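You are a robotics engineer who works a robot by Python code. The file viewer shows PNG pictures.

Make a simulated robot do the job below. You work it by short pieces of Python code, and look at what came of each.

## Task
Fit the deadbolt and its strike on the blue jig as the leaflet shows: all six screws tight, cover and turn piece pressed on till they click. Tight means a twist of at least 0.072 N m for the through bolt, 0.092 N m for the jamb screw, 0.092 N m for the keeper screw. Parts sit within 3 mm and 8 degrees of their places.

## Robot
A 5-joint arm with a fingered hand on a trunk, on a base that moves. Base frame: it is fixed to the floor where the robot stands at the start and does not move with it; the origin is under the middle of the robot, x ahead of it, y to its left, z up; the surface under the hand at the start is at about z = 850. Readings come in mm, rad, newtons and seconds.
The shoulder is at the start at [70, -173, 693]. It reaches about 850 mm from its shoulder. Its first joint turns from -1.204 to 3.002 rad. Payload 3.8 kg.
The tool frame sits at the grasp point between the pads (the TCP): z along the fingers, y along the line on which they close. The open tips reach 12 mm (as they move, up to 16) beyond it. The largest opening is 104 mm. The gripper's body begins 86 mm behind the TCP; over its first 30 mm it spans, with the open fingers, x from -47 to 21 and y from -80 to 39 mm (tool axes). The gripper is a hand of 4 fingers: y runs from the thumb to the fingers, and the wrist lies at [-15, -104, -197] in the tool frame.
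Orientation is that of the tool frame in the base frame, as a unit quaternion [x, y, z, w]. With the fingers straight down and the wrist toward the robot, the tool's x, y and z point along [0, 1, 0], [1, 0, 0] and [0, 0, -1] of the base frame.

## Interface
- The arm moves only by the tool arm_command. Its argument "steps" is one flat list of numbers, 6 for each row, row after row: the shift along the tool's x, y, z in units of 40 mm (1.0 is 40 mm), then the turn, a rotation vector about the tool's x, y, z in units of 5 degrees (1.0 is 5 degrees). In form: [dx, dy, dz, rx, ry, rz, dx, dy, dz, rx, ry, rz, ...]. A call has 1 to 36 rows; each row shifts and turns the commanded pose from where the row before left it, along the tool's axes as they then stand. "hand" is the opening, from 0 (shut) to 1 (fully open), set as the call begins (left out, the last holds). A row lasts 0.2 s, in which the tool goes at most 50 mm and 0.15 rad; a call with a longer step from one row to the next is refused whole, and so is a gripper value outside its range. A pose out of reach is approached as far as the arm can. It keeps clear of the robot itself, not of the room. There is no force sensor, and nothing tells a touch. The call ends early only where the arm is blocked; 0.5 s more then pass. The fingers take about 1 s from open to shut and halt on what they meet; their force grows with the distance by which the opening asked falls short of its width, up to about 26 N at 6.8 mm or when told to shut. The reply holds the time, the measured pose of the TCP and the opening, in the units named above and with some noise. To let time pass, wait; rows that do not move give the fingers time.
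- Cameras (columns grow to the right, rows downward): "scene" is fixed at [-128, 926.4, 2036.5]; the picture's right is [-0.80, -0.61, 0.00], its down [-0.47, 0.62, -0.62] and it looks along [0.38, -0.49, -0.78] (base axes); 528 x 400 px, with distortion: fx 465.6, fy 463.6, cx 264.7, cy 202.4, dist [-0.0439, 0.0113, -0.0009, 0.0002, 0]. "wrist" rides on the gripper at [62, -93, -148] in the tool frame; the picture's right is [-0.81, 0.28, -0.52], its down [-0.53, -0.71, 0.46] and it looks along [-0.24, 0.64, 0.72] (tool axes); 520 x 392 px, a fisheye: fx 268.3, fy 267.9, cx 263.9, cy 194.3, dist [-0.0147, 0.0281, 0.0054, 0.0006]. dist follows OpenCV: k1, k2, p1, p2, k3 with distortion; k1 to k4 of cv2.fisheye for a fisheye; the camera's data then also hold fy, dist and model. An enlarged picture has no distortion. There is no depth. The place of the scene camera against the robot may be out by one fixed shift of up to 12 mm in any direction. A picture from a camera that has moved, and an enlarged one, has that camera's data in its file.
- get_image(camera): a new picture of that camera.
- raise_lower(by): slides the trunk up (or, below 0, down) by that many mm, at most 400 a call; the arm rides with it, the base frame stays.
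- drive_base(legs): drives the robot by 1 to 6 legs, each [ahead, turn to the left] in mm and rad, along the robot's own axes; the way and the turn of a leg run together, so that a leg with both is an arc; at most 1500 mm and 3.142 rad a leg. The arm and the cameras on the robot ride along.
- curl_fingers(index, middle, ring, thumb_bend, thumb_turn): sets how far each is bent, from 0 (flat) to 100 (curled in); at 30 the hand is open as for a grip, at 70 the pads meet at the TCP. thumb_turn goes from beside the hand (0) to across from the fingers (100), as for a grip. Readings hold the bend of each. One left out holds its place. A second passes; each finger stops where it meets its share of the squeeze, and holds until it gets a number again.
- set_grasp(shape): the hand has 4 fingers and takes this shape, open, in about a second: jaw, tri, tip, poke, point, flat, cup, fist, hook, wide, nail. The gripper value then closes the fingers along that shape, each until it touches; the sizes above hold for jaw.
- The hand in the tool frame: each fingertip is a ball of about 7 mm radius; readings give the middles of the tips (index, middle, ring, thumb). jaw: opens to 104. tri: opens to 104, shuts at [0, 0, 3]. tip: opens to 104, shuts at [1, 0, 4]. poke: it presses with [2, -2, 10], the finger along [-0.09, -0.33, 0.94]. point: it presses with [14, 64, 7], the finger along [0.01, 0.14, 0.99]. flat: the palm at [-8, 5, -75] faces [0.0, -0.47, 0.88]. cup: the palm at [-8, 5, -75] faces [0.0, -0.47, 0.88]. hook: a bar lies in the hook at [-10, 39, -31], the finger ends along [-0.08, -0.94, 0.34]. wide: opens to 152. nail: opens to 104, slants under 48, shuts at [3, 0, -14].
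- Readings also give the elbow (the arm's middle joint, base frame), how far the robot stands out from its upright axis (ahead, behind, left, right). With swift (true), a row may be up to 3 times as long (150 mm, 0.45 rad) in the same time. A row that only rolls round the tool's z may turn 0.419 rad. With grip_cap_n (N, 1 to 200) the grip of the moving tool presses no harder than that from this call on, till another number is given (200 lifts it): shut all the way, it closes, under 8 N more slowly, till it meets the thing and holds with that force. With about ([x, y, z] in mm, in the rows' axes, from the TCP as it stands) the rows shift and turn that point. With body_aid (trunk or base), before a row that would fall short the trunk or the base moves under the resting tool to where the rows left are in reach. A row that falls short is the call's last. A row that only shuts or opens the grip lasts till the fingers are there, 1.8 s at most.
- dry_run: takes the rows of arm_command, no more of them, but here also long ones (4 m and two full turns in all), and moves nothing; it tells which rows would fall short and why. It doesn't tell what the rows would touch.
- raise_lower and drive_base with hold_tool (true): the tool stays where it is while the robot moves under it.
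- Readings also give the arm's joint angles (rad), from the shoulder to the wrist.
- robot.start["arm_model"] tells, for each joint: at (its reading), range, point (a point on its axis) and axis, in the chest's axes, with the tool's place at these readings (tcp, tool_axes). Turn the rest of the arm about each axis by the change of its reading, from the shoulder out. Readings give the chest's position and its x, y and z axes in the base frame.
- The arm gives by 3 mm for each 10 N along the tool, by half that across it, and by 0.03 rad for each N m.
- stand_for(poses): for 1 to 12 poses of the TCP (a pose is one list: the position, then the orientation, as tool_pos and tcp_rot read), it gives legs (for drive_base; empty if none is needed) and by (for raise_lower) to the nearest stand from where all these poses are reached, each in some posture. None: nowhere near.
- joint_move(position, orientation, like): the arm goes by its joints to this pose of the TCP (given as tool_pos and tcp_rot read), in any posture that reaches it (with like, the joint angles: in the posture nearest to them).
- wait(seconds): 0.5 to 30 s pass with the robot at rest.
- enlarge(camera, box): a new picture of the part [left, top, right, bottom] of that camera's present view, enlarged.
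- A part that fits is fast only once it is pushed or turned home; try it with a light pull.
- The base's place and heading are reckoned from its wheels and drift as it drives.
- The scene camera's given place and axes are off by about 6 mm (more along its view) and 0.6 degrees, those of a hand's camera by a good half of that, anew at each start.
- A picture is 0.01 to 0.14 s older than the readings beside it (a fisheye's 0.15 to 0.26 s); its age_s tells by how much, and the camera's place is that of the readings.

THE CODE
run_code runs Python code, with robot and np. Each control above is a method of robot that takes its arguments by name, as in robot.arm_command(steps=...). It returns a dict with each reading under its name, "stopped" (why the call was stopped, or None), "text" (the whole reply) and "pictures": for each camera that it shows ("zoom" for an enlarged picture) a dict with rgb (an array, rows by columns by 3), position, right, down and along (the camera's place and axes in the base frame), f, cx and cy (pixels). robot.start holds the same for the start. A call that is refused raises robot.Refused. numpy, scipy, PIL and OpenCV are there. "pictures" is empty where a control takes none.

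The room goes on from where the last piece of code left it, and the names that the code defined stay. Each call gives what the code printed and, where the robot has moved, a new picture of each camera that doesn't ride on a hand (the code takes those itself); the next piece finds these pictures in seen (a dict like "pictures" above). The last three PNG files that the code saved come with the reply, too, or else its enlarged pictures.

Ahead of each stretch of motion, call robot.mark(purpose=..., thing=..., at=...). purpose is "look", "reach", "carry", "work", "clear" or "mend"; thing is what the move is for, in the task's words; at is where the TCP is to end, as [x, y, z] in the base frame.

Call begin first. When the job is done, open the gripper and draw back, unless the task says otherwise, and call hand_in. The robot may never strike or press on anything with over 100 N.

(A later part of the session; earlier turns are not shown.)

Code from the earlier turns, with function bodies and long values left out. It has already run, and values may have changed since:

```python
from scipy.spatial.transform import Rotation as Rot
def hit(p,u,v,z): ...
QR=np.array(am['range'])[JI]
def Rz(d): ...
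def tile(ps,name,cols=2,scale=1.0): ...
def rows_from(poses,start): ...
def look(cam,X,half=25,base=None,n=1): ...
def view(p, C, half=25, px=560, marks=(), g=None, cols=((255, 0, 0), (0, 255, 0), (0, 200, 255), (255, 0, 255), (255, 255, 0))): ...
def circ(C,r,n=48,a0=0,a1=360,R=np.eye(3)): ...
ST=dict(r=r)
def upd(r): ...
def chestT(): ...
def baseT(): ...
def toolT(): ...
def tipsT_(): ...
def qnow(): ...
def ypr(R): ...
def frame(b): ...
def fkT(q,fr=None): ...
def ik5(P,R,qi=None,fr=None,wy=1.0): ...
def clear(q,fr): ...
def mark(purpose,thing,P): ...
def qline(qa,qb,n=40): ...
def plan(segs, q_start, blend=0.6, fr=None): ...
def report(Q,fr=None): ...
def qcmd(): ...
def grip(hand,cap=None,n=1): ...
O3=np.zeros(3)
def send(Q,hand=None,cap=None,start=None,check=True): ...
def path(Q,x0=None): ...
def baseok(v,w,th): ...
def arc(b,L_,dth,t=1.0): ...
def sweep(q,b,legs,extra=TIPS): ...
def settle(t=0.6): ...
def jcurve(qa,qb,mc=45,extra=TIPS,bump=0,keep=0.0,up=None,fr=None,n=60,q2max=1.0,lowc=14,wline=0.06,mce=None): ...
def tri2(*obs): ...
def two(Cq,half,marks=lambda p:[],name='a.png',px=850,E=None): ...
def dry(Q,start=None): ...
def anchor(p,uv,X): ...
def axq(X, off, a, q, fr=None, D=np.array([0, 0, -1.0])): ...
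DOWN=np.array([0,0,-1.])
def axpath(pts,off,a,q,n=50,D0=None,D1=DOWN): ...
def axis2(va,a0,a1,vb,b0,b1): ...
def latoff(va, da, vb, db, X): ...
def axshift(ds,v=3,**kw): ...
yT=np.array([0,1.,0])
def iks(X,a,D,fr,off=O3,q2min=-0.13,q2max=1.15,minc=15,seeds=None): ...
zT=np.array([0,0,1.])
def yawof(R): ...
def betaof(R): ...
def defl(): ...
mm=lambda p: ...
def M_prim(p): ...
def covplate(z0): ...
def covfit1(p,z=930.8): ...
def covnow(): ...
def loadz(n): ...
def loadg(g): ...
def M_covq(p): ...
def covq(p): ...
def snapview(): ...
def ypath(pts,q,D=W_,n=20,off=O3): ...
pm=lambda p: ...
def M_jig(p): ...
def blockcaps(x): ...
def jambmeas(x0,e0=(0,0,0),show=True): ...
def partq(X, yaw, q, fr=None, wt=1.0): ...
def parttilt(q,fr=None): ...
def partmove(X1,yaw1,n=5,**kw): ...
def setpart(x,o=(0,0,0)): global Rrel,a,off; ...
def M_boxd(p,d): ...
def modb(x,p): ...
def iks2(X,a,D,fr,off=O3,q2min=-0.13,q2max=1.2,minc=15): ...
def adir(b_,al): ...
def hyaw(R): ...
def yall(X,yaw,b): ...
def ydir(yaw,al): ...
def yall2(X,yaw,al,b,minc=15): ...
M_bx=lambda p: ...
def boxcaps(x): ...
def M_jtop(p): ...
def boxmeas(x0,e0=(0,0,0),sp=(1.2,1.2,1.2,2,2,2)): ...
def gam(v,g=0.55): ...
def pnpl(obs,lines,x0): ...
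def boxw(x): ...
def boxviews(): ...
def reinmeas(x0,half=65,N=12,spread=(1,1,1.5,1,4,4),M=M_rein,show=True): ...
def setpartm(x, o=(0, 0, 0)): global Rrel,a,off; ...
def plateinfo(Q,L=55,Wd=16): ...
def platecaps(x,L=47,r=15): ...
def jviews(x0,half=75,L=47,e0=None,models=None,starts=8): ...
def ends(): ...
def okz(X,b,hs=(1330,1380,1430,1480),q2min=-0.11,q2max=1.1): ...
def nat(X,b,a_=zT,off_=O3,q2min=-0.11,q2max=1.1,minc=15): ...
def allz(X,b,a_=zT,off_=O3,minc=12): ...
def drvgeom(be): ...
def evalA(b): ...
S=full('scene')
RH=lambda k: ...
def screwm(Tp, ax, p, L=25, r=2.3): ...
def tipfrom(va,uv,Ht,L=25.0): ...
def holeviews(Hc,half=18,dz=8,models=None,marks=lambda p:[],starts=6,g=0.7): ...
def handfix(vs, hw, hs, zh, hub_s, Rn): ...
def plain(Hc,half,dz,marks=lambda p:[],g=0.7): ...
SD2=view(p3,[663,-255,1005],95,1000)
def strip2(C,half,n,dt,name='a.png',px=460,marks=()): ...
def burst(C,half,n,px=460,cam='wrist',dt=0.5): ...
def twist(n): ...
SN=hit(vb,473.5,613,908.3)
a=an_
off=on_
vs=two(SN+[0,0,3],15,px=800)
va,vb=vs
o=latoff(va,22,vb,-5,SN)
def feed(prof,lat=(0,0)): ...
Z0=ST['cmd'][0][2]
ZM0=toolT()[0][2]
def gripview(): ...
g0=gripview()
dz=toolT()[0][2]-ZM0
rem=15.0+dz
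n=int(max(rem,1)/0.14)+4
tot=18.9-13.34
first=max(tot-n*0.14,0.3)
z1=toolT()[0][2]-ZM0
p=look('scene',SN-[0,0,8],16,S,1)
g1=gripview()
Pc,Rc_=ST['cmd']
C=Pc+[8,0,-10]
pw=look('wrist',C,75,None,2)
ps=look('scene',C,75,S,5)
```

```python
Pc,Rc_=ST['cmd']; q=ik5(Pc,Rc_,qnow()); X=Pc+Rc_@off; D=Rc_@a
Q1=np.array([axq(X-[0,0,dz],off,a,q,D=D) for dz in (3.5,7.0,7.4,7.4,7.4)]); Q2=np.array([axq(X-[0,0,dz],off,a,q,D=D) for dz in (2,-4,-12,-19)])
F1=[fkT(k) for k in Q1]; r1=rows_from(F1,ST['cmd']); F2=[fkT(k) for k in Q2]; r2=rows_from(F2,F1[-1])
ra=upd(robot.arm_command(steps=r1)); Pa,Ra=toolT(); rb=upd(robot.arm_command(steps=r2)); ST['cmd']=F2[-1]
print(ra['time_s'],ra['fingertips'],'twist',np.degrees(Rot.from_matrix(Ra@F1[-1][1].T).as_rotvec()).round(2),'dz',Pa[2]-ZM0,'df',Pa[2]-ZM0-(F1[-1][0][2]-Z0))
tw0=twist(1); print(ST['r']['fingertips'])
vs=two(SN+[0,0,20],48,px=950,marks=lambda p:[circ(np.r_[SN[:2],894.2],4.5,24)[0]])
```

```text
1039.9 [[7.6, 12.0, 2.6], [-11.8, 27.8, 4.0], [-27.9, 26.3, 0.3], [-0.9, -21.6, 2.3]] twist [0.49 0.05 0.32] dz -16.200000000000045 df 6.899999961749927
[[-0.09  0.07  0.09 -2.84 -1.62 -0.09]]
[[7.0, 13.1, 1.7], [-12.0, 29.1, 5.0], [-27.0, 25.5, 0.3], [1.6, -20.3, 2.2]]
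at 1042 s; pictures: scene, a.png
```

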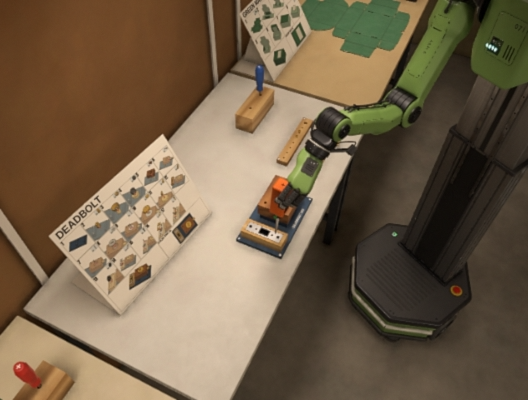

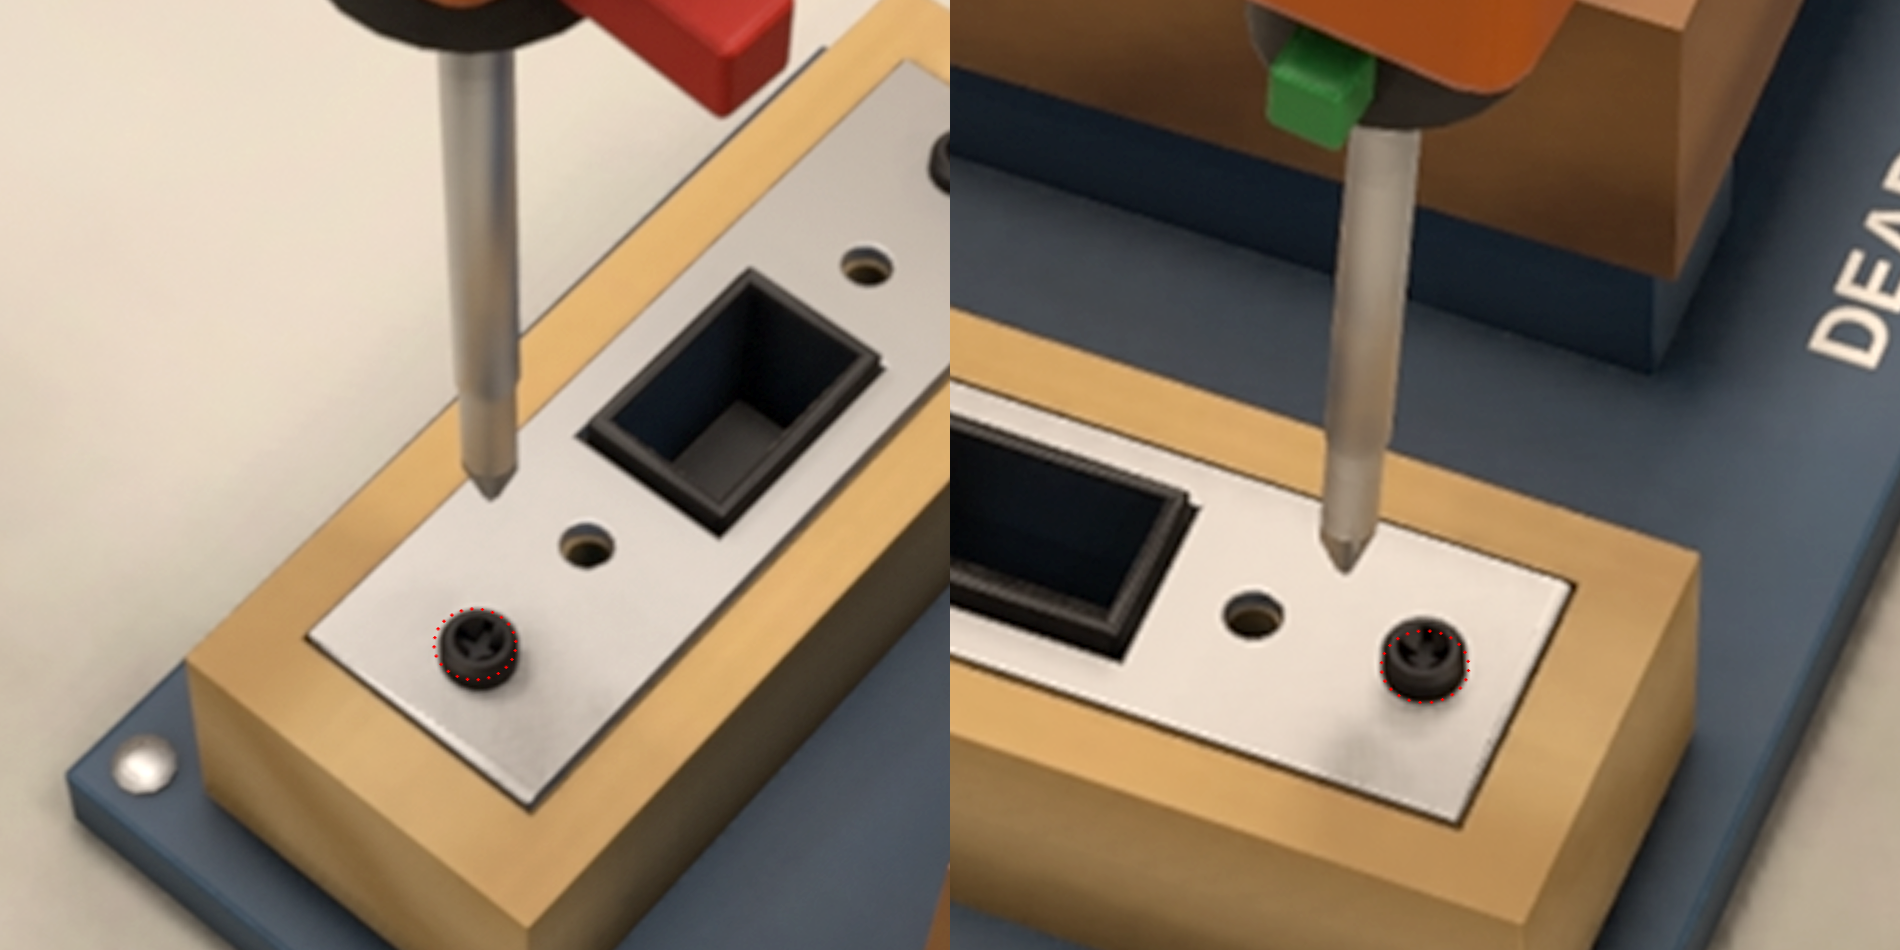

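```python
va,vb=vs; Hs=hit(vb,474,649,899.2); print(Hs); va=anchor(va,(479.5,638),Hs)
Tp,ax=axis2(va,(491,498),(477,62),vb,(393.5,572),(433.5,138))
Pc,Rc_=ST['cmd']; print(ax@Rc_,(Tp-Pc)@Rc_,a,off)
a=ax@Rc_; off=(Tp-Pc)@Rc_; q=ik5(Pc,Rc_,qnow()); HOLED=np.array([665.2,-256.0,920.])
qsx=axpath([[385,212,935],[455,190,955],[500,90,966],[560,-75,965],[640,-220,946],HOLED+[0,0,13]],off,a,q,n=80)
Q=plan([(qsx,32)],q); report(Q); print(np.array([np.r_[fkT(x)[0]+fkT(x)[1]@off,yawof(fkT(x)[1]),x[1]] for x in Q]).round(1))
qe=axq(HOLED-[0,0,65],off,a,Q[-1]); print('yaw at the bottom',yawof(fkT(qe)[1]))
mark('carry','power driver',fkT(qe)[0]); send(Q); settle(0.5); print(ST['r']['fingertips'])
def standviews(z=935,half=26):
    pw=look('wrist',np.array([665,-256,z]),half*1.25,None,3); ps=look('scene',np.array([665,-256,z]),half*1.25,S,6)
    vs=[view(p,[665,-256,z],half,900) for p in (pw,ps)]; tile(vs,'a.png',2); return vs
vs=standviews(945,36)
```

```text
[344.911 207.806 899.2  ]
tip [351.93 212.09 914.91] [0.12 0.12] dir [ 0.054  0.02  -0.998]
[0.394 0.015 0.919] [ 53.406   3.773 168.006] [0.445 0.004 0.895] [ 63.086  -0.901 166.903]
rows 24 clear (80, 'drv') end [ 667.9 -239.1 1108.5] [-12.78  -5.83 -21.82] [ 0.45  0.82  1.1  -1.58  0.78]
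[[ 360.1  212.3  920.4   97.6   -0.1]
 [ 381.5  211.9  932.3   94.8   -0. ]
 [ 409.4  208.3  943.5   91.     0. ]
 [ 438.4  198.6  951.2   86.7    0.1]
 [ 463.1  180.1  956.7   82.1    0.1]
 [ 480.4  153.3  960.8   77.5    0.2]
 [ 491.4  122.5  963.7   72.9    0.2]
 [ 500.1   90.7  965.6   68.1    0.3]
 [ 508.8   59.   966.8   63.     0.3]
 [ 518.4   28.7  967.2   57.5    0.4]
 [ 528.2    0.8  967.1   52.     0.4]
 [ 538.2  -24.9  966.6   46.5    0.5]
 [ 548.2  -48.8  965.9   41.     0.5]
 [ 558.2  -71.2  965.    35.5    0.6]
 [ 568.1  -92.3  964.    30.     0.6]
 [ 578.  -112.4  962.8   24.5    0.7]
 [ 587.9 -131.7  961.4   19.     0.7]
 [ 598.  -150.4  959.5   13.5    0.7]
 [ 608.5 -168.9  957.1    8.     0.7]
 [ 619.7 -187.7  953.8    2.4    0.8]
 [ 632.4 -207.8  949.2   -3.1    0.8]
 [ 647.1 -229.6  942.6   -8.2    0.8]
 [ 659.9 -248.5  935.9  -11.8    0.8]
 [ 665.2 -256.   933.   -13.     0.8]]
yaw at the bottom -1.9910426588602417
t 1047.3 tool [ 665.91 -239.88 1110.14] ypr [-12.99  -5.66 -21.84] gap 27.9 base [-102.29 -305.18   61.62 1479.84]
[[6.1, 11.6, 1.7], [-11.7, 29.1, 4.5], [-27.0, 25.5, 0.3], [-0.8, -21.4, 1.9]]
at 1048 s; pictures: scene, a.png
```

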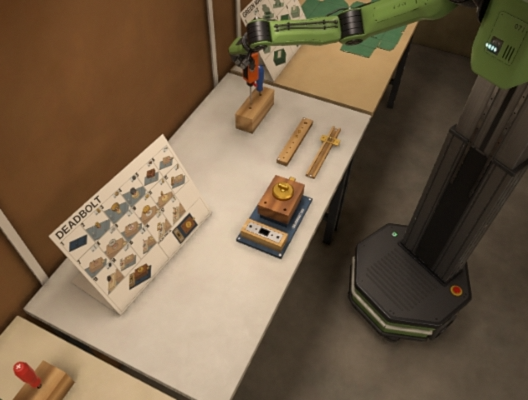

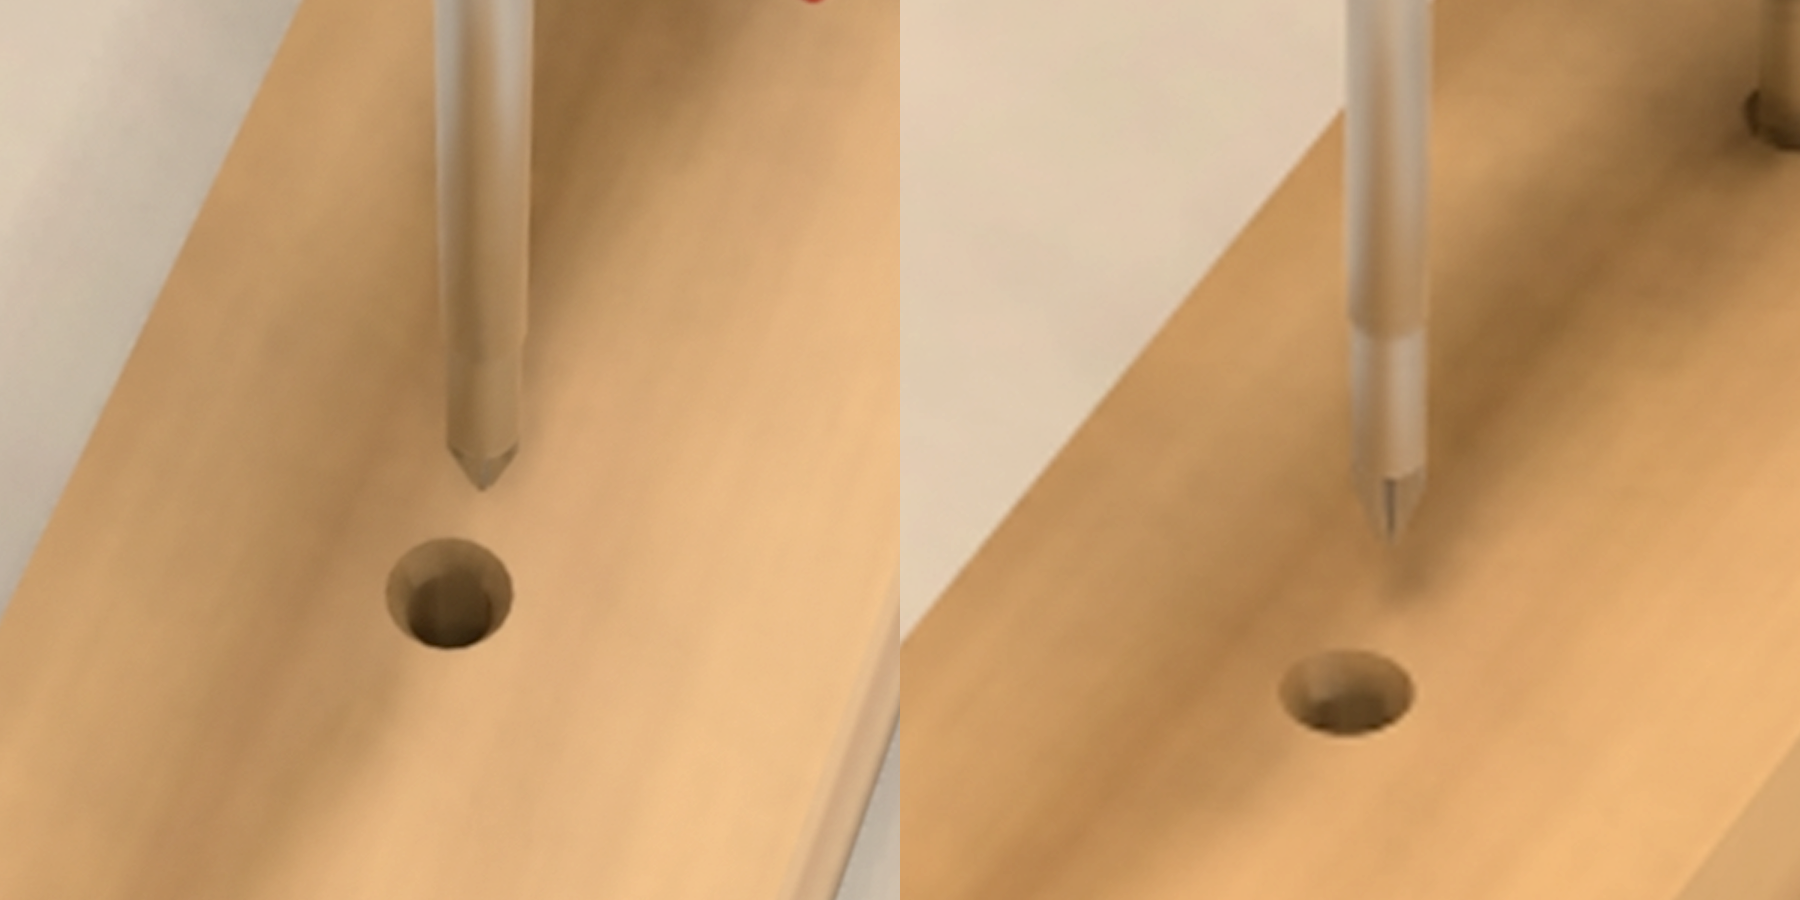

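```python
va,vb=vs; HOLED=hit(vb,446,692,920); print(HOLED); va=anchor(va,(449.5,593),HOLED)
Tp,e=tri2((va,(482,490)),(vb,(491,545))); print(Tp-HOLED,np.round(e,2),hit(va,482,490,934.5)-HOLED,hit(vb,491,545,934.5)-HOLED)
d=HOLED-Tp
axshift([[d[0],d[1],d[2]+5],[0,0,-4]],v=4); settle(0.5); vs=standviews(928,20)
```

```text
[ 665.147 -255.666  920.   ]
[-1.99  -3.317 13.566] [0.35 0.35] [-1.891 -2.595 14.5  ] [-2.768 -2.536 14.5  ]
t 1049.2 tool [ 666.79 -235.47 1096.14] ypr [-10.42  -4.92 -22.33] gap 29.3 base [-102.17 -305.1    61.62 1479.84]
at 1050 s; pictures: scene, a.png
```

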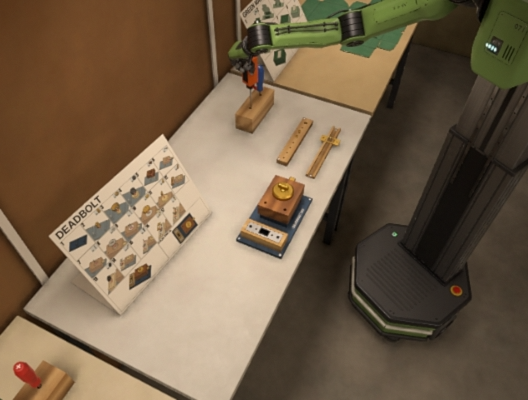

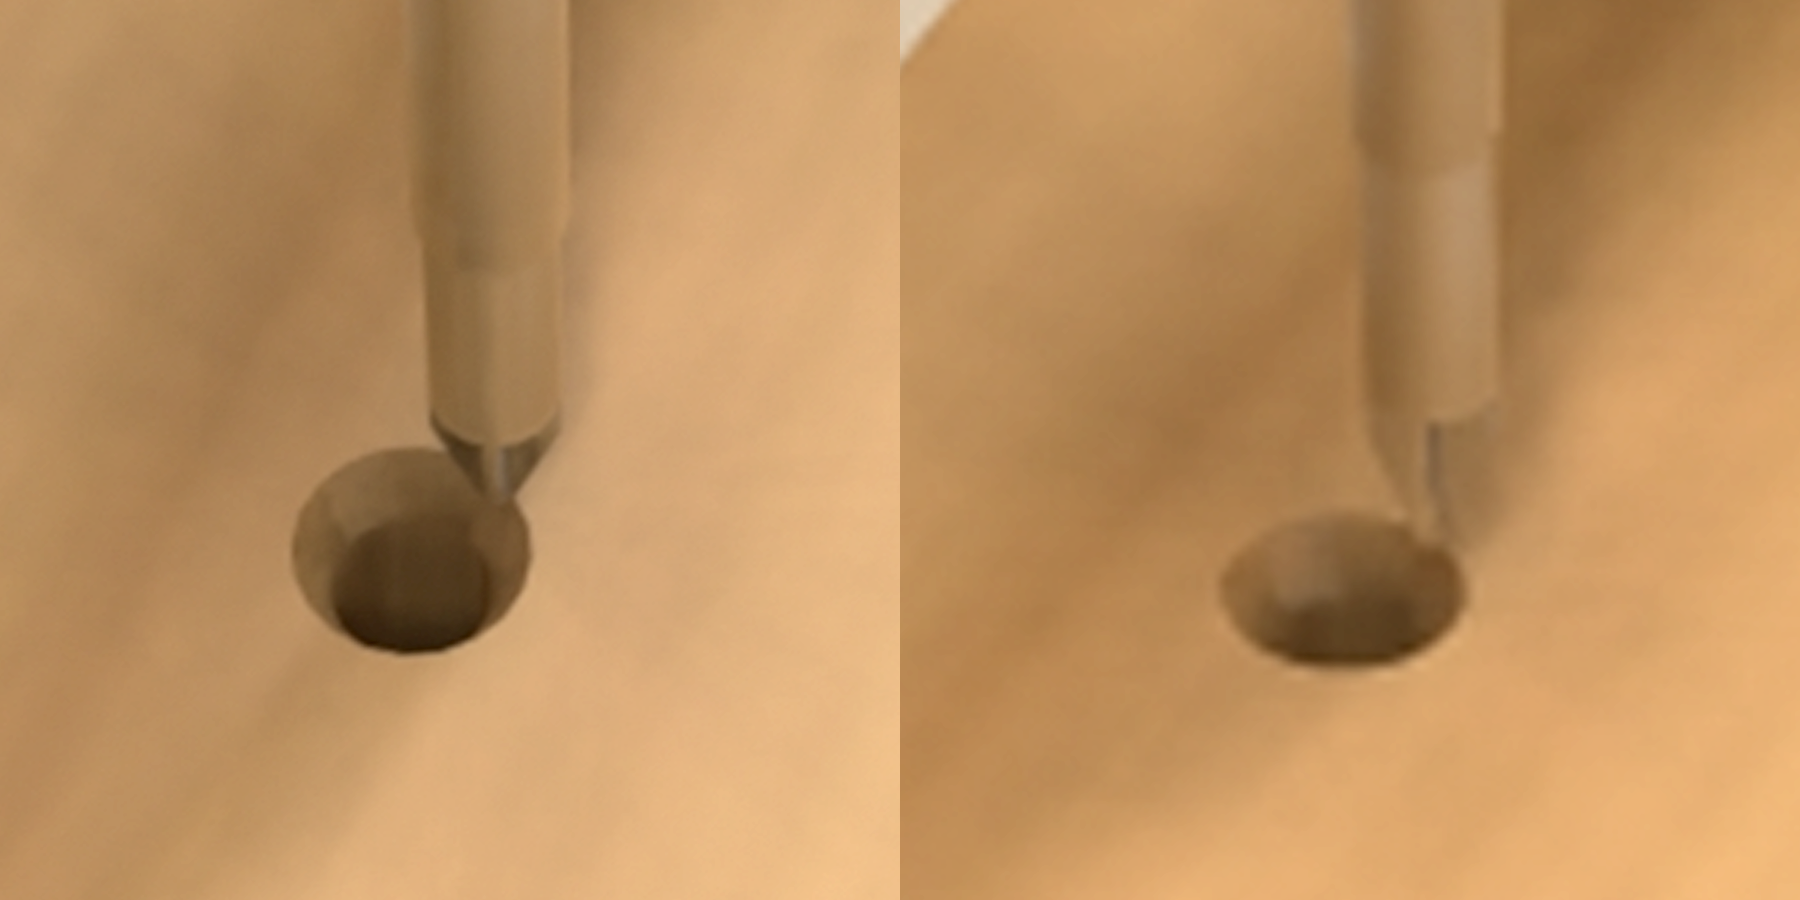

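```python
va,vb=vs; va=anchor(va,(412,550),HOLED); Tp,e=tri2((va,(498,500)),(vb,(537,543))); print(Tp-HOLED,np.round(e,2),hit(va,498,500,921.5)-HOLED,hit(vb,537,543,921.5)-HOLED,ST['r']['fingertips'])
Pc,Rc_=ST['cmd']; print('cmd tip',Pc+Rc_@off-HOLED)
d=HOLED-(hit(va,498,500,921.5)+hit(vb,537,543,921.5))/2
axshift([[d[0],d[1],0.3],[0,0,-5]],v=3); settle(0.5); print(ST['r']['fingertips']); vs=standviews(940,36)
```

```text
[-3.073 -3.008  1.719] [0.08 0.08] [-2.96  -3.081  1.5  ] [-3.017 -3.297  1.5  ] [[6.1, 11.6, 1.7], [-11.7, 29.1, 4.5], [-28.1, 25.8, -0.4], [-0.8, -21.4, 1.9]]
cmd tip [2.043 2.984 0.434]
t 1051.1 tool [ 668.47 -232.65 1092.44] ypr [ -8.1   -4.15 -22.47] gap 29.1 base [-102.21 -305.3    61.62 1479.84]
[[6.1, 11.6, 1.7], [-11.7, 29.1, 4.5], [-28.1, 25.8, -0.4], [-0.8, -21.4, 1.9]]
at 1052 s; pictures: scene, a.png
```

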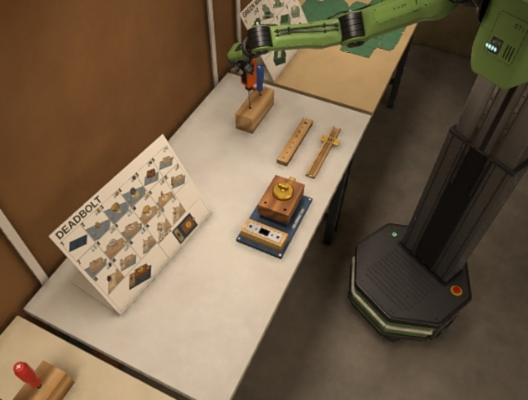

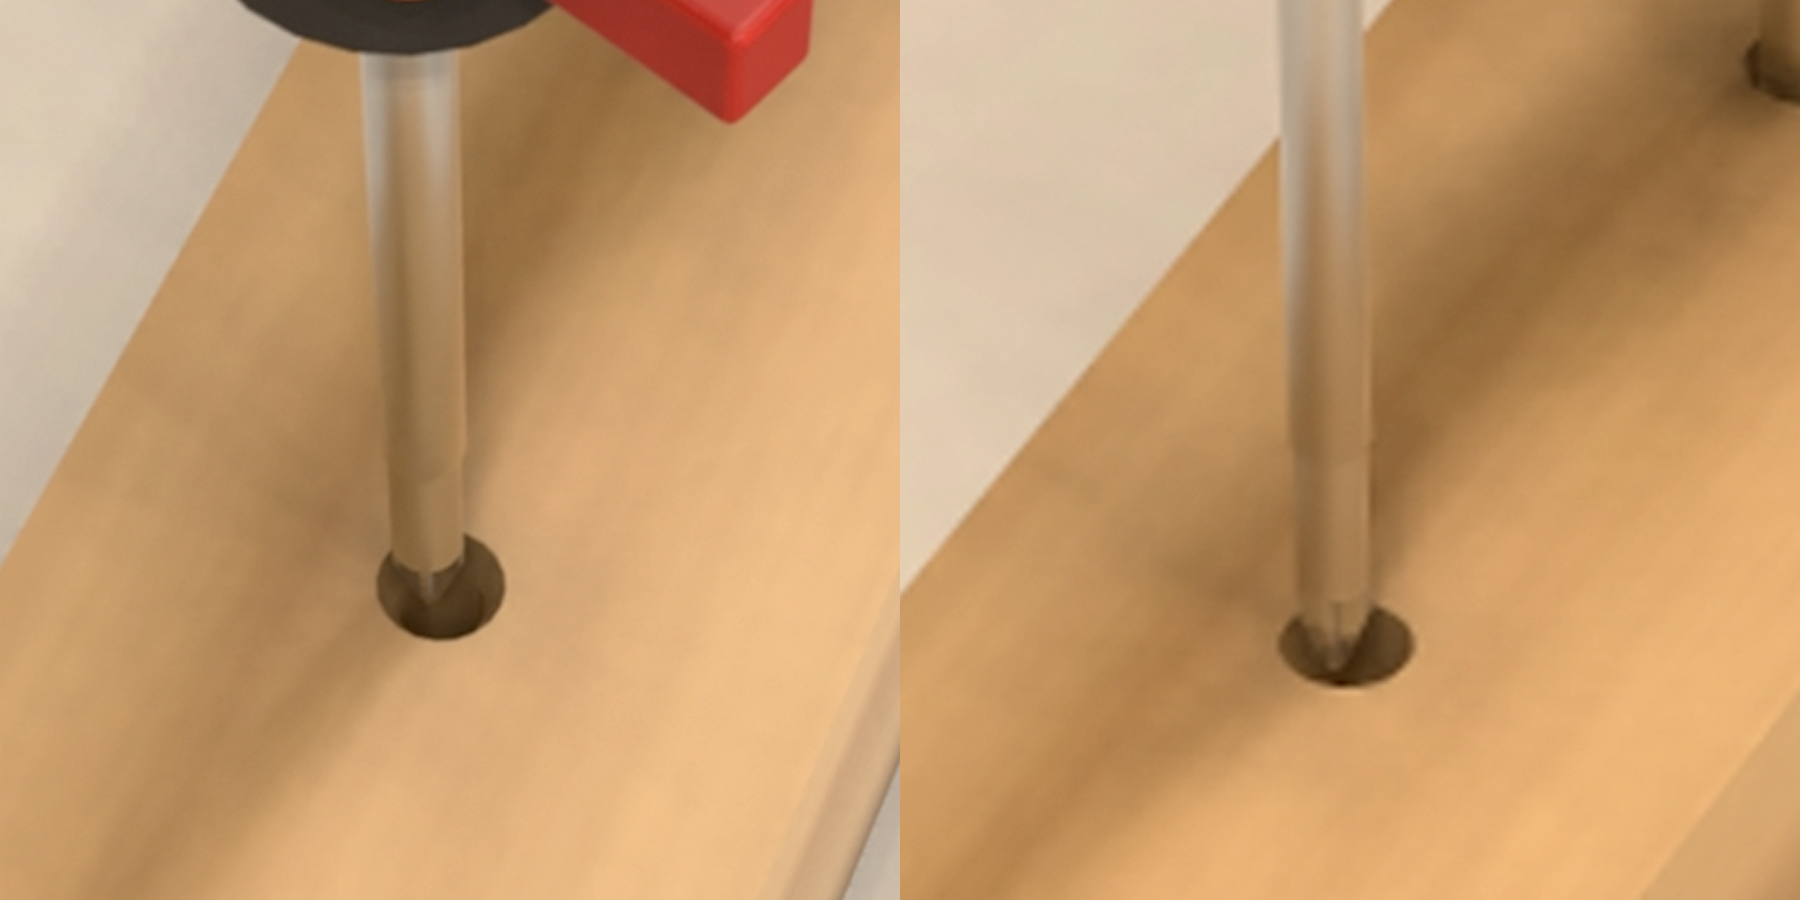

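```python
va,vb=vs; va=anchor(va,(441,585),HOLED); Tp,ax=axis2(va,(429,602),(410,60),vb,(434,668),(421,5)); print(Tp-HOLED)
Pc,Rc_=ST['cmd']; Tp=np.r_[(hit(va,429,602,917.5)[:2]+hit(vb,434,668,917.5)[:2])/2,917.5]; print(Tp-HOLED)
ax=np.array([-0.018,-0.026,-1]); ax/=np.linalg.norm(ax); a=ax@Rc_; off=(Tp-Pc)@Rc_; q=ik5(Pc,Rc_,qnow())
qsx=axpath([HOLED-[0,0,7],HOLED-[0,0,14]],off,a,q,n=8); qs2=axpath([HOLED-[0,0,58]],off,a,qsx[-1],n=12); qs3=axpath([HOLED-[0,0,64.5]],off,a,qs2[-1],n=4)
Q=plan([(qsx,5),(qs2,12),(qs3,3)],q); report(Q); send(Q); settle(0.5); defl()
ps=look('scene',np.array([662,-255,1000.]),100,S,4); vsn=view(ps,[663,-255,1005],95,1000); tile([vsn,SD2],'a.png',2,0.9)
```

```text
tip [ 665.95 -255.03  917.64] [0.03 0.03] dir [-0.    -0.031 -1.   ]
[ 0.801  0.636 -2.362]
[ 0.855  0.524 -2.5  ]
rows 12 clear (4, 'drv') end [ 666.2 -237.3 1029.8] [ -4.03  -1.53 -21.01] [ 0.34  0.77  1.03 -1.3   0.78]
t 1054.4 tool [ 663.2  -237.61 1031.44] ypr [ -4.4   -1.69 -21.05] gap 29.1 base [-104.01 -305.15   61.62 1480.34]
cmd [ 666.16 -237.35 1029.83] defl [-2.98 -0.36  1.61] tips [[5.9, 12.7, 1.4], [-11.5, 26.9, 4.1], [-28.1, 25.8, -0.4], [-0.8, -21.4, 1.9]] [68.0, 54.0, 56.0, 58.0, 100.0]
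at 1055 s; pictures: scene, a.png
```

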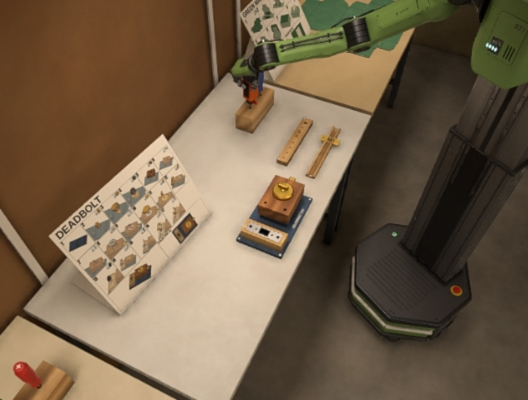

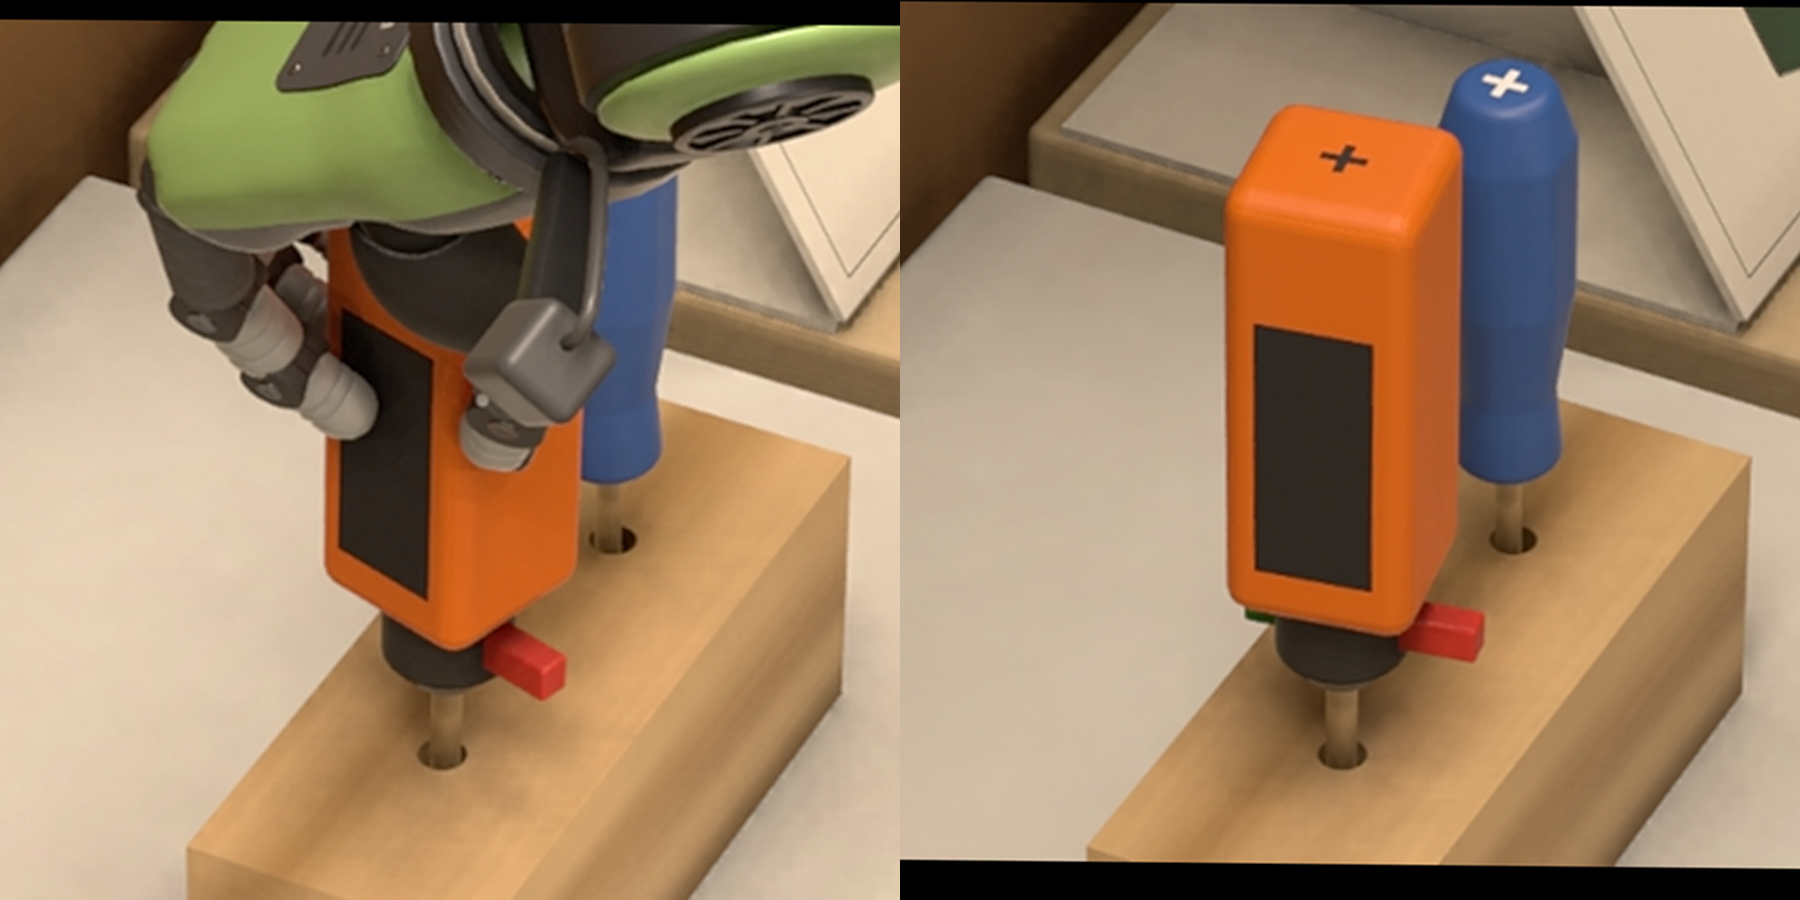

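```python
mark('clear','power driver',ST['cmd'][0]+[0,55,45])
grip(68/104); b0=baseT()
XK=np.array([358.4,-284.,853.])
for th in (61.6,64,67):
  for h in (1480,1450,1420):
    b=np.r_[b0[:2],th,h]; fr=frame(b)
    print(th,h,[(round(float(betaof(fkT(s,fr)[1])),1),s.round(2).tolist(),clear(s,fr)) for yw in (-90,90) for s in iks2(XK,yT,ydir(yw,-1),fr) if (fkT(s,fr)[1].T@DOWN)[2]>0.5])
print(QR)
```

```text
t 1057.1 tool [ 661.36 -238.16 1031.34] ypr [ -4.31  -1.85 -21.19] gap 68.1 base [-103.91 -305.16   61.62 1480.24]
[[6.0, 41.3, 4.4], [-11.2, 41.4, 4.0], [-27.0, 41.7, -0.6], [0.1, -41.7, 2.5]] [44.0, 44.0, 44.0, 45.0, 99.0]
61.6 1480 [(2.6, [-0.12, 0.37, 1.35, -1.8, 2.6], (52, 'table')), (-28.9, [-0.68, 0.56, 1.51, -0.03, -0.12], (43, 'table'))]
61.6 1450 [(5.0, [-0.16, 0.39, 1.51, -1.89, 2.63], (52, 'table')), (-26.2, [-0.76, 0.66, 1.65, -0.11, 0.01], (45, 'table'))]
61.6 1420 [(7.3, [-0.2, 0.42, 1.64, -1.98, 2.66], (52, 'table')), (-22.4, [-0.84, 0.79, 1.76, -0.16, 0.18], (47, 'table'))]
64 1480 [(6.2, [-0.17, 0.38, 1.39, -1.78, 2.68], (52, 'table')), (-26.0, [-0.72, 0.6, 1.51, -0.02, -0.03], (45, 'table'))]
64 1450 [(8.5, [-0.22, 0.41, 1.54, -1.87, 2.71], (51, 'table')), (-22.8, [-0.8, 0.71, 1.64, -0.08, 0.12], (47, 'table'))]
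64 1420 [(10.8, [-0.26, 0.43, 1.67, -1.95, 2.75], (51, 'table')), (-18.1, [-0.89, 0.85, 1.74, -0.11, 0.31], (49, 'table'))]
67 1480 [(10.2, [-0.24, 0.4, 1.43, -1.75, 2.78], (51, 'table')), (-22.4, [-0.76, 0.64, 1.49, 0.01, 0.09], (47, 'table'))]
67 1450 [(12.5, [-0.28, 0.43, 1.57, -1.84, 2.82], (50, 'table')), (-18.5, [-0.85, 0.76, 1.61, -0.03, 0.25], (49, 'table'))]
67 1420 [(14.9, [-0.32, 0.46, 1.7, -1.92, 2.85], (49, 'table')), (-12.3, [-0.95, 0.92, 1.7, -0.02, 0.48], (51, 'table'))]
[[-1.152  2.967]
 [-0.401  2.566]
 [ 0.035  2.513]
 [-2.007  2.007]
 [-3.002  3.002]]
at 1057 s; pictures: scene
```

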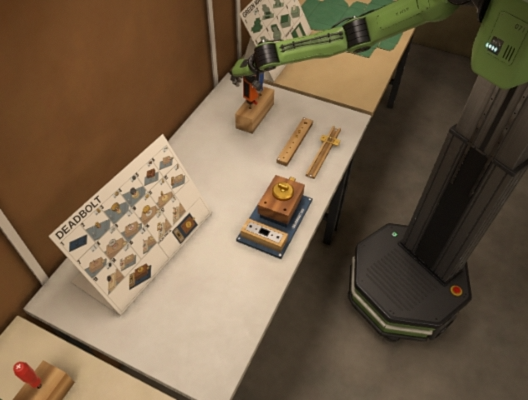

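```python
for (v,w) in ((32,-134),(10,-170),(20,-110)):
  for th in (72,78,84,90):
    o=[]
    for h in (1480,1455,1430):
        b=np.array([v,w,th,h]); fr=frame(b)
        s=iks(XK,yT,ydir(90,-1),fr,seeds=[np.array([-0.9,0.6,1.4,0.1,0.3])],q2max=1.2)
        o.append((h,round(float(betaof(fkT(s[0],fr)[1])),1),s[0].round(2).tolist()) if s else None)
    print(v,w,th,o)
  print('   place',[(th,h,yall2(np.array([390.3,206.6,889.]),90,-1,np.array([v,w,th,h]))) for th in (101,105) for h in (1400,1420,1450) if baseok(v,w,th)])
```

```text
32 -134 72 [None, None, None]
32 -134 78 [None, None, None]
32 -134 84 [None, None, None]
32 -134 90 [(1480, 6.2, [-1.12, 0.38, 0.98, 0.82, 0.44]), None, None]
   place [(101, 1400, []), (101, 1420, [(2.8, 1.02, 1.2)]), (101, 1450, [(-5.8, 0.81, 0.9)]), (105, 1400, []), (105, 1420, []), (105, 1450, [(8.9, 0.95, 1.2)])]
10 -170 72 [(1480, -5.5, [-1.09, 0.57, 1.39, 0.4, 0.25]), None, None]
10 -170 78 [(1480, -0.7, [-1.12, 0.54, 1.3, 0.5, 0.36]), None, None]
10 -170 84 [(1480, 3.6, [-1.12, 0.5, 1.19, 0.62, 0.44]), None, None]
10 -170 90 [(1480, 7.3, [-1.12, 0.45, 1.06, 0.74, 0.52]), None, None]
   place [(101, 1400, [(-12.2, 0.99, 1.0)]), (101, 1420, [(-13.2, 0.89, 0.9)]), (101, 1450, [(-13.4, 0.77, 0.7)]), (105, 1400, []), (105, 1420, [(12.6, 1.11, 1.4)]), (105, 1450, [(-6.3, 0.9, 1.0)])]
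20 -110 72 [(1480, -5.2, [-1.12, 0.54, 1.22, 0.59, 0.22]), None, None]
20 -110 78 [None, None, None]
20 -110 84 [(1480, 2.1, [-1.12, 0.43, 0.99, 0.8, 0.36]), None, None]
20 -110 90 [(1480, 5.1, [-1.09, 0.37, 0.84, 0.93, 0.42]), None, None]
   place [(101, 1400, []), (101, 1420, [(21.5, 1.07, 1.4)]), (101, 1450, [(2.5, 0.91, 1.1)]), (105, 1400, []), (105, 1420, []), (105, 1450, [(18.9, 0.96, 1.4)])]
at 1057 s; pictures: none, as the robot has not moved
```

```python
b0=baseT(); SD=[np.array([-0.9,0.7,1.5,0.1,0.4]),np.array([-0.85,1.0,1.8,-0.25,1.2])]
def y90(X,b,yaw=90,al=-1):
    fr=frame(b); s=iks(X,yT,ydir(yaw,al),fr,seeds=SD,q2max=1.2)
    return (round(float(betaof(fkT(s[0],fr)[1])),1),s[0].round(2).tolist()) if s else None
for th in (72,76,80,84,88):
    print(th,[(h,y90(XK,np.r_[b0[:2],th,h])) for h in (1480,1450,1420)])
XKP=np.array([390.3,206.6,889.])
for th0 in (76,82):
  for L_,dth in ((300,0),(360,0),(420,0),(480,0),(300,12),(360,12),(420,12)):
    bb=arc(np.r_[b0[:2],th0,0],L_,dth); print(th0,L_,dth,bb[:3].round(),[(h,y90(XKP,np.r_[bb[:3],h])) for h in (1480,1450,1420)])
```

```text
72 [(1480, (-16.1, [-0.83, 0.7, 1.45, 0.09, 0.28])), (1450, (-10.9, [-0.93, 0.83, 1.55, 0.08, 0.46])), (1420, (-2.5, [-1.03, 0.99, 1.59, 0.16, 0.71]))]
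76 [(1480, (-11.1, [-0.88, 0.73, 1.4, 0.17, 0.42])), (1450, (-4.9, [-0.98, 0.85, 1.48, 0.2, 0.61])), (1420, (4.1, [-1.07, 1.0, 1.5, 0.32, 0.83]))]
80 [(1480, (-6.3, [-0.92, 0.74, 1.33, 0.27, 0.54])), (1450, (0.5, [-1.02, 0.86, 1.39, 0.33, 0.72])), (1420, (9.5, [-1.09, 0.98, 1.39, 0.46, 0.92]))]
84 [(1480, (-1.8, [-0.95, 0.74, 1.25, 0.38, 0.64])), (1450, (5.2, [-1.04, 0.84, 1.3, 0.46, 0.81])), (1420, (13.6, [-1.1, 0.94, 1.29, 0.59, 0.98]))]
88 [(1480, (2.3, [-0.97, 0.72, 1.16, 0.49, 0.72])), (1450, (9.1, [-1.05, 0.81, 1.2, 0.58, 0.87])), (1420, (17.0, [-1.11, 0.89, 1.19, 0.71, 1.02]))]
76 300 0 [-31. -14.  76.] [(1480, (-22.8, [-0.53, 0.49, 1.73, -0.49, 0.03])), (1450, (-22.7, [-0.57, 0.55, 1.85, -0.57, 0.1])), (1420, (-22.6, [-0.62, 0.63, 1.96, -0.65, 0.18]))]
76 360 0 [-17.  44.  76.] [(1480, (-18.2, [-0.7, 0.57, 1.78, -0.38, 0.18])), (1450, (-16.6, [-0.77, 0.67, 1.9, -0.44, 0.3])), (1420, (-13.9, [-0.84, 0.81, 2.0, -0.48, 0.47]))]
76 420 0 [ -2. 102.  76.] [(1480, (-11.8, [-0.87, 0.65, 1.79, -0.23, 0.34])), (1450, (-7.0, [-0.95, 0.8, 1.88, -0.23, 0.54])), (1420, (4.5, [-1.06, 1.04, 1.89, -0.07, 0.88]))]
76 480 0 [ 12. 161.  76.] [(1480, (-4.5, [-1.01, 0.72, 1.74, -0.03, 0.47])), (1450, (3.9, [-1.1, 0.89, 1.78, 0.05, 0.72])), (1420, None)]
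76 300 12 [-62.  -9.  88.] [(1480, (-10.7, [-0.77, 0.8, 1.61, -0.22, 0.66])), (1450, (-4.5, [-0.88, 0.97, 1.68, -0.16, 0.89])), (1420, (10.2, [-0.98, 1.15, 1.6, 0.15, 1.23]))]
76 360 12 [-54.  51.  88.] [(1480, (-0.2, [-0.92, 0.87, 1.55, 0.05, 0.84])), (1450, (10.2, [-1.01, 1.01, 1.53, 0.23, 1.08])), (1420, (22.2, [-1.05, 1.11, 1.45, 0.49, 1.29]))]
76 420 12 [-46. 110.  88.] [(1480, (7.9, [-1.02, 0.86, 1.44, 0.3, 0.91])), (1450, (17.6, [-1.08, 0.97, 1.41, 0.48, 1.1])), (1420, (27.6, [-1.11, 1.04, 1.35, 0.69, 1.27]))]
82 300 0 [-62.  -8.  82.] [(1480, (-18.8, [-0.64, 0.68, 1.67, -0.37, 0.35])), (1450, (-17.1, [-0.72, 0.79, 1.78, -0.42, 0.49])), (1420, (-13.5, [-0.81, 0.95, 1.87, -0.42, 0.7]))]
82 360 0 [-54.  51.  82.] [(1480, (-10.9, [-0.82, 0.78, 1.66, -0.18, 0.55])), (1450, (-4.5, [-0.92, 0.95, 1.73, -0.13, 0.79])), (1420, (9.7, [-1.02, 1.15, 1.67, 0.14, 1.13]))]
82 420 0 [-45. 111.  82.] [(1480, (-1.7, [-0.96, 0.85, 1.59, 0.07, 0.72])), (1450, (8.2, [-1.05, 1.0, 1.59, 0.22, 0.96])), (1420, (20.4, [-1.1, 1.12, 1.52, 0.47, 1.19]))]
82 480 0 [-37. 170.  82.] [(1480, (5.1, [-1.06, 0.85, 1.48, 0.3, 0.78])), (1450, None), (1420, None)]
82 300 12 [-93.  -6.  94.] [(1480, (-0.3, [-0.87, 0.92, 1.39, 0.12, 0.97])), (1450, (9.8, [-0.95, 1.04, 1.36, 0.32, 1.19])), (1420, (20.8, [-0.98, 1.11, 1.27, 0.57, 1.38]))]
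82 360 12 [-91.  54.  94.] [(1480, (8.2, [-0.95, 0.9, 1.26, 0.4, 1.04])), (1450, (17.2, [-1.0, 0.98, 1.22, 0.58, 1.21])), (1420, (26.3, [-1.03, 1.04, 1.16, 0.78, 1.35]))]
82 420 12 [-89. 114.  94.] [(1480, (12.5, [-1.0, 0.85, 1.14, 0.61, 1.03])), (1450, (20.5, [-1.05, 0.92, 1.11, 0.76, 1.17])), (1420, (28.5, [-1.07, 0.97, 1.06, 0.93, 1.3]))]
at 1057 s; pictures: none, as the robot has not moved
```

```python
qs=qcmd(); P0,R0_=fkT(qs); bK=np.r_[baseT()[:2],88.0,baseT()[3]]; frK=frame(bK)
qK=axq(np.array([358.4,-284,872.]),O3,yT,np.array([-0.97,0.72,1.16,0.49,0.72]),frK,D=ydir(90,-1.3)); print(qK.round(2),betaof(fkT(qK,frK)[1]))
qKu=axq(np.array([362,-284,900.]),O3,zT,qK,frK,D=fkT(qK,frK)[1][:,2]); print(qKu.round(2),ypr(fkT(qKu,frK)[1]),fkT(qKu)[0])
wdir=Rz(-8)[:,1]; q1=axq(P0+28*wdir+[0,0,22],O3,yT,qs,D=R0_[:,1]); q2=axq(P0+52*wdir+[-6,0,46],O3,yT,q1,D=R0_[:,1])
Qc=jcurve(q2,qKu,bump=10,mc=40,lowc=25); Q=plan([(qline(qs,q1,6),20),(qline(q1,q2,6),30),(Qc,44)],qs); path(Q); print([clear(q_,chestT()) for q_ in Q]); print(dry(Q))
sweep(qKu,baseT().copy(),[(0,26.4)])
```

```text
[-1.02  0.78  1.18  0.55  0.81] 6.51056707918337
[-1.1   0.87  1.22  0.64  0.74] [100.642  -6.497   1.292] [ 322.773 -493.108  899.88 ]
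[[ 662.  -230.8 1036.4   -4.1   -1.4  -20.7    0.8]
 [ 663.8 -215.7 1048.6   -4.1   -1.3  -19.6    0.8]
 [ 663.5 -198.5 1064.5   -4.1   -1.3  -18.4    0.8]
 [ 653.8 -187.2 1071.    -1.5   -0.6  -18.9    0.7]
 [ 634.9 -187.6 1063.3    4.3    1.   -21.7    0.7]
 [ 613.8 -196.3 1053.4   10.8    3.5  -24.9    0.7]
 [ 593.8 -210.4 1044.3   17.4    6.5  -27.8    0.8]
 [ 574.7 -227.9 1036.    24.1    9.8  -30.1    0.8]
 [ 556.1 -246.5 1027.8   31.1   13.4  -31.7    0.8]
 [ 537.4 -264.9 1019.    38.6   16.8  -32.4    0.9]
 [ 517.8 -282.4 1008.5   46.3   19.9  -32.     0.9]
 [ 496.7 -299.4  995.2   54.3   22.2  -30.6    0.9]
 [ 473.5 -316.4  978.6   62.1   23.3  -28.4    1. ]
 [ 448.3 -334.9  959.    69.1   22.7  -25.4    1. ]
 [ 422.5 -356.   938.2   74.6   20.2  -21.9    1. ]
 [ 398.6 -379.6  919.6   78.    16.   -18.1    1. ]
 [ 378.6 -404.1  905.9   79.3   11.1  -14.1    1. ]
 [ 362.1 -429.   897.7   79.1    6.1   -9.7    1. ]
 [ 347.7 -453.4  894.7   77.9    1.4   -5.     1. ]
 [ 335.5 -473.8  895.9   76.2   -2.2   -0.6    0.9]
 [ 326.5 -487.8  898.5   74.9   -4.4    2.7    0.9]
 [ 322.8 -493.1  899.9   74.3   -5.3    4.1    0.9]]
[(12, 'drv'), (29, 'drv'), (51, 'drv'), (64, 'drv'), (62, 'drv'), (54, 'drv'), (47, 'drv'), (45, 'drv'), (53, 'drv'), (69, 'drv'), (91, 'drv'), (117, 'drv'), (144, 'drv'), (141, 'table'), (124, 'table'), (109, 'table'), (96, 'table2'), (82, 'table2'), (76, 'table2'), (75, 'table2'), (75, 'table2'), (75, 'table2')]
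would fall short: row 17, 18, 19, 20, 21, 22 (row 17: the arm can't take that pose from this posture; short by 25.0 mm and 0.087 rad; another posture of the arm reaches the last pose; with body_aid the robot looks for a place from
sweep (75, 'table2') low 20 end [-103.9 -305.2   88.  1480.2]
at 1057 s; pictures: scene
```

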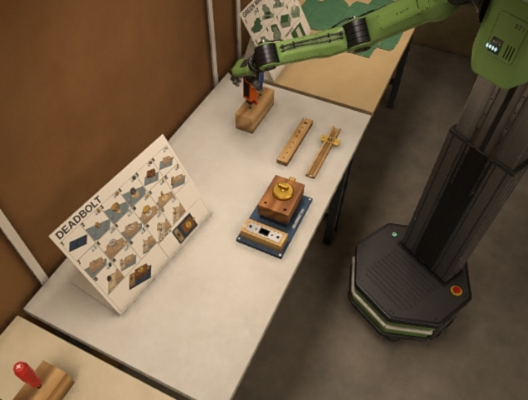

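```python
print(Q.round(2))
def dryfull(Q): return robot.dry_run(steps=rows_from([fkT(q) for q in Q],ST['cmd']))['text']
print(dryfull(Q))
```

```text
[[ 0.34  0.77  1.06 -1.32  0.78]
 [ 0.38  0.76  1.07 -1.35  0.77]
 [ 0.41  0.75  1.09 -1.39  0.76]
 [ 0.4   0.75  1.16 -1.42  0.74]
 [ 0.32  0.74  1.26 -1.44  0.68]
 [ 0.21  0.74  1.38 -1.44  0.63]
 [ 0.1   0.76  1.49 -1.43  0.58]
 [-0.03  0.78  1.59 -1.4   0.54]
 [-0.15  0.82  1.68 -1.36  0.52]
 [-0.28  0.85  1.76 -1.31  0.5 ]
 [-0.41  0.89  1.82 -1.23  0.49]
 [-0.54  0.93  1.86 -1.13  0.49]
 [-0.67  0.97  1.89 -0.99  0.49]
 [-0.79  1.    1.88 -0.83  0.51]
 [-0.9   1.02  1.84 -0.63  0.54]
 [-0.99  1.03  1.77 -0.41  0.57]
 [-1.04  1.01  1.68 -0.18  0.61]
 [-1.08  0.99  1.57  0.04  0.65]
 [-1.1   0.95  1.45  0.27  0.68]
 [-1.1   0.91  1.34  0.46  0.71]
 [-1.1   0.88  1.26  0.59  0.74]
 [-1.1   0.87  1.22  0.64  0.74]]
would fall short: row 17, 18, 19, 20, 21, 22 (row 17: the arm can't take that pose from this posture; short by 25.0 mm and 0.087 rad; another posture of the arm reaches the last pose; with body_aid the robot looks for a place from which the rows are in reach)
fingertips at the last pose, as now bent (base frame): [[422.0, -378.0, 899.0], [439.0, -379.0, 897.0], [455.0, -381.0, 900.0], [421.0, -461.0, 896.0]]
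at 1057 s; pictures: scene
```

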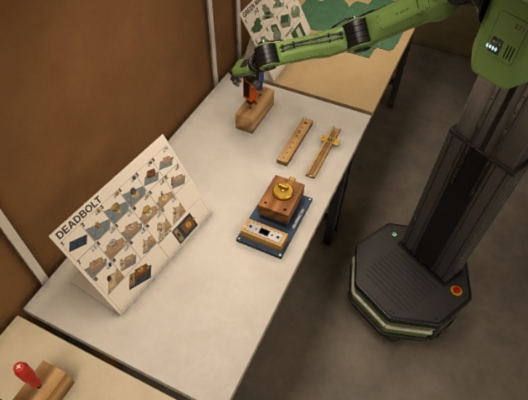

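```python
def tryq(qt,via=None,n=12):
    qa=q2; Qc=(qline(qa,via,n)+qline(via,qt,n)) if via is not None else qline(qa,qt,2*n)
    Q=plan([(qline(qs,q1,6),20),(qline(q1,q2,6),30),(Qc,44)],qs); return len(Q),dry(Q)[:200]
for qt in (qK,qKu,np.array([-0.97,0.72,1.16,0.49,0.72]),np.array([-0.92,0.74,1.33,0.27,0.54]),np.array([-0.88,0.73,1.4,0.17,0.42]),np.array([-0.95,1.04,1.36,0.32,1.19]),np.array([-0.9,0.97,1.68,-0.16,0.89])):
    print(qt.round(2),tryq(qt))
```

```text
[-1.02  0.78  1.18  0.55  0.81] (18, 'every row is in reach')
[-1.1   0.87  1.22  0.64  0.74] (19, 'every row is in reach')
[-0.97  0.72  1.16  0.49  0.72] (19, 'every row is in reach')
[-0.92  0.74  1.33  0.27  0.54] (17, 'every row is in reach')
[-0.88  0.73  1.4   0.17  0.42] (17, 'every row is in reach')
[-0.95  1.04  1.36  0.32  1.19] (16, 'every row is in reach')
[-0.9   0.97  1.68 -0.16  0.89] (16, 'every row is in reach')
at 1057 s; pictures: scene
```

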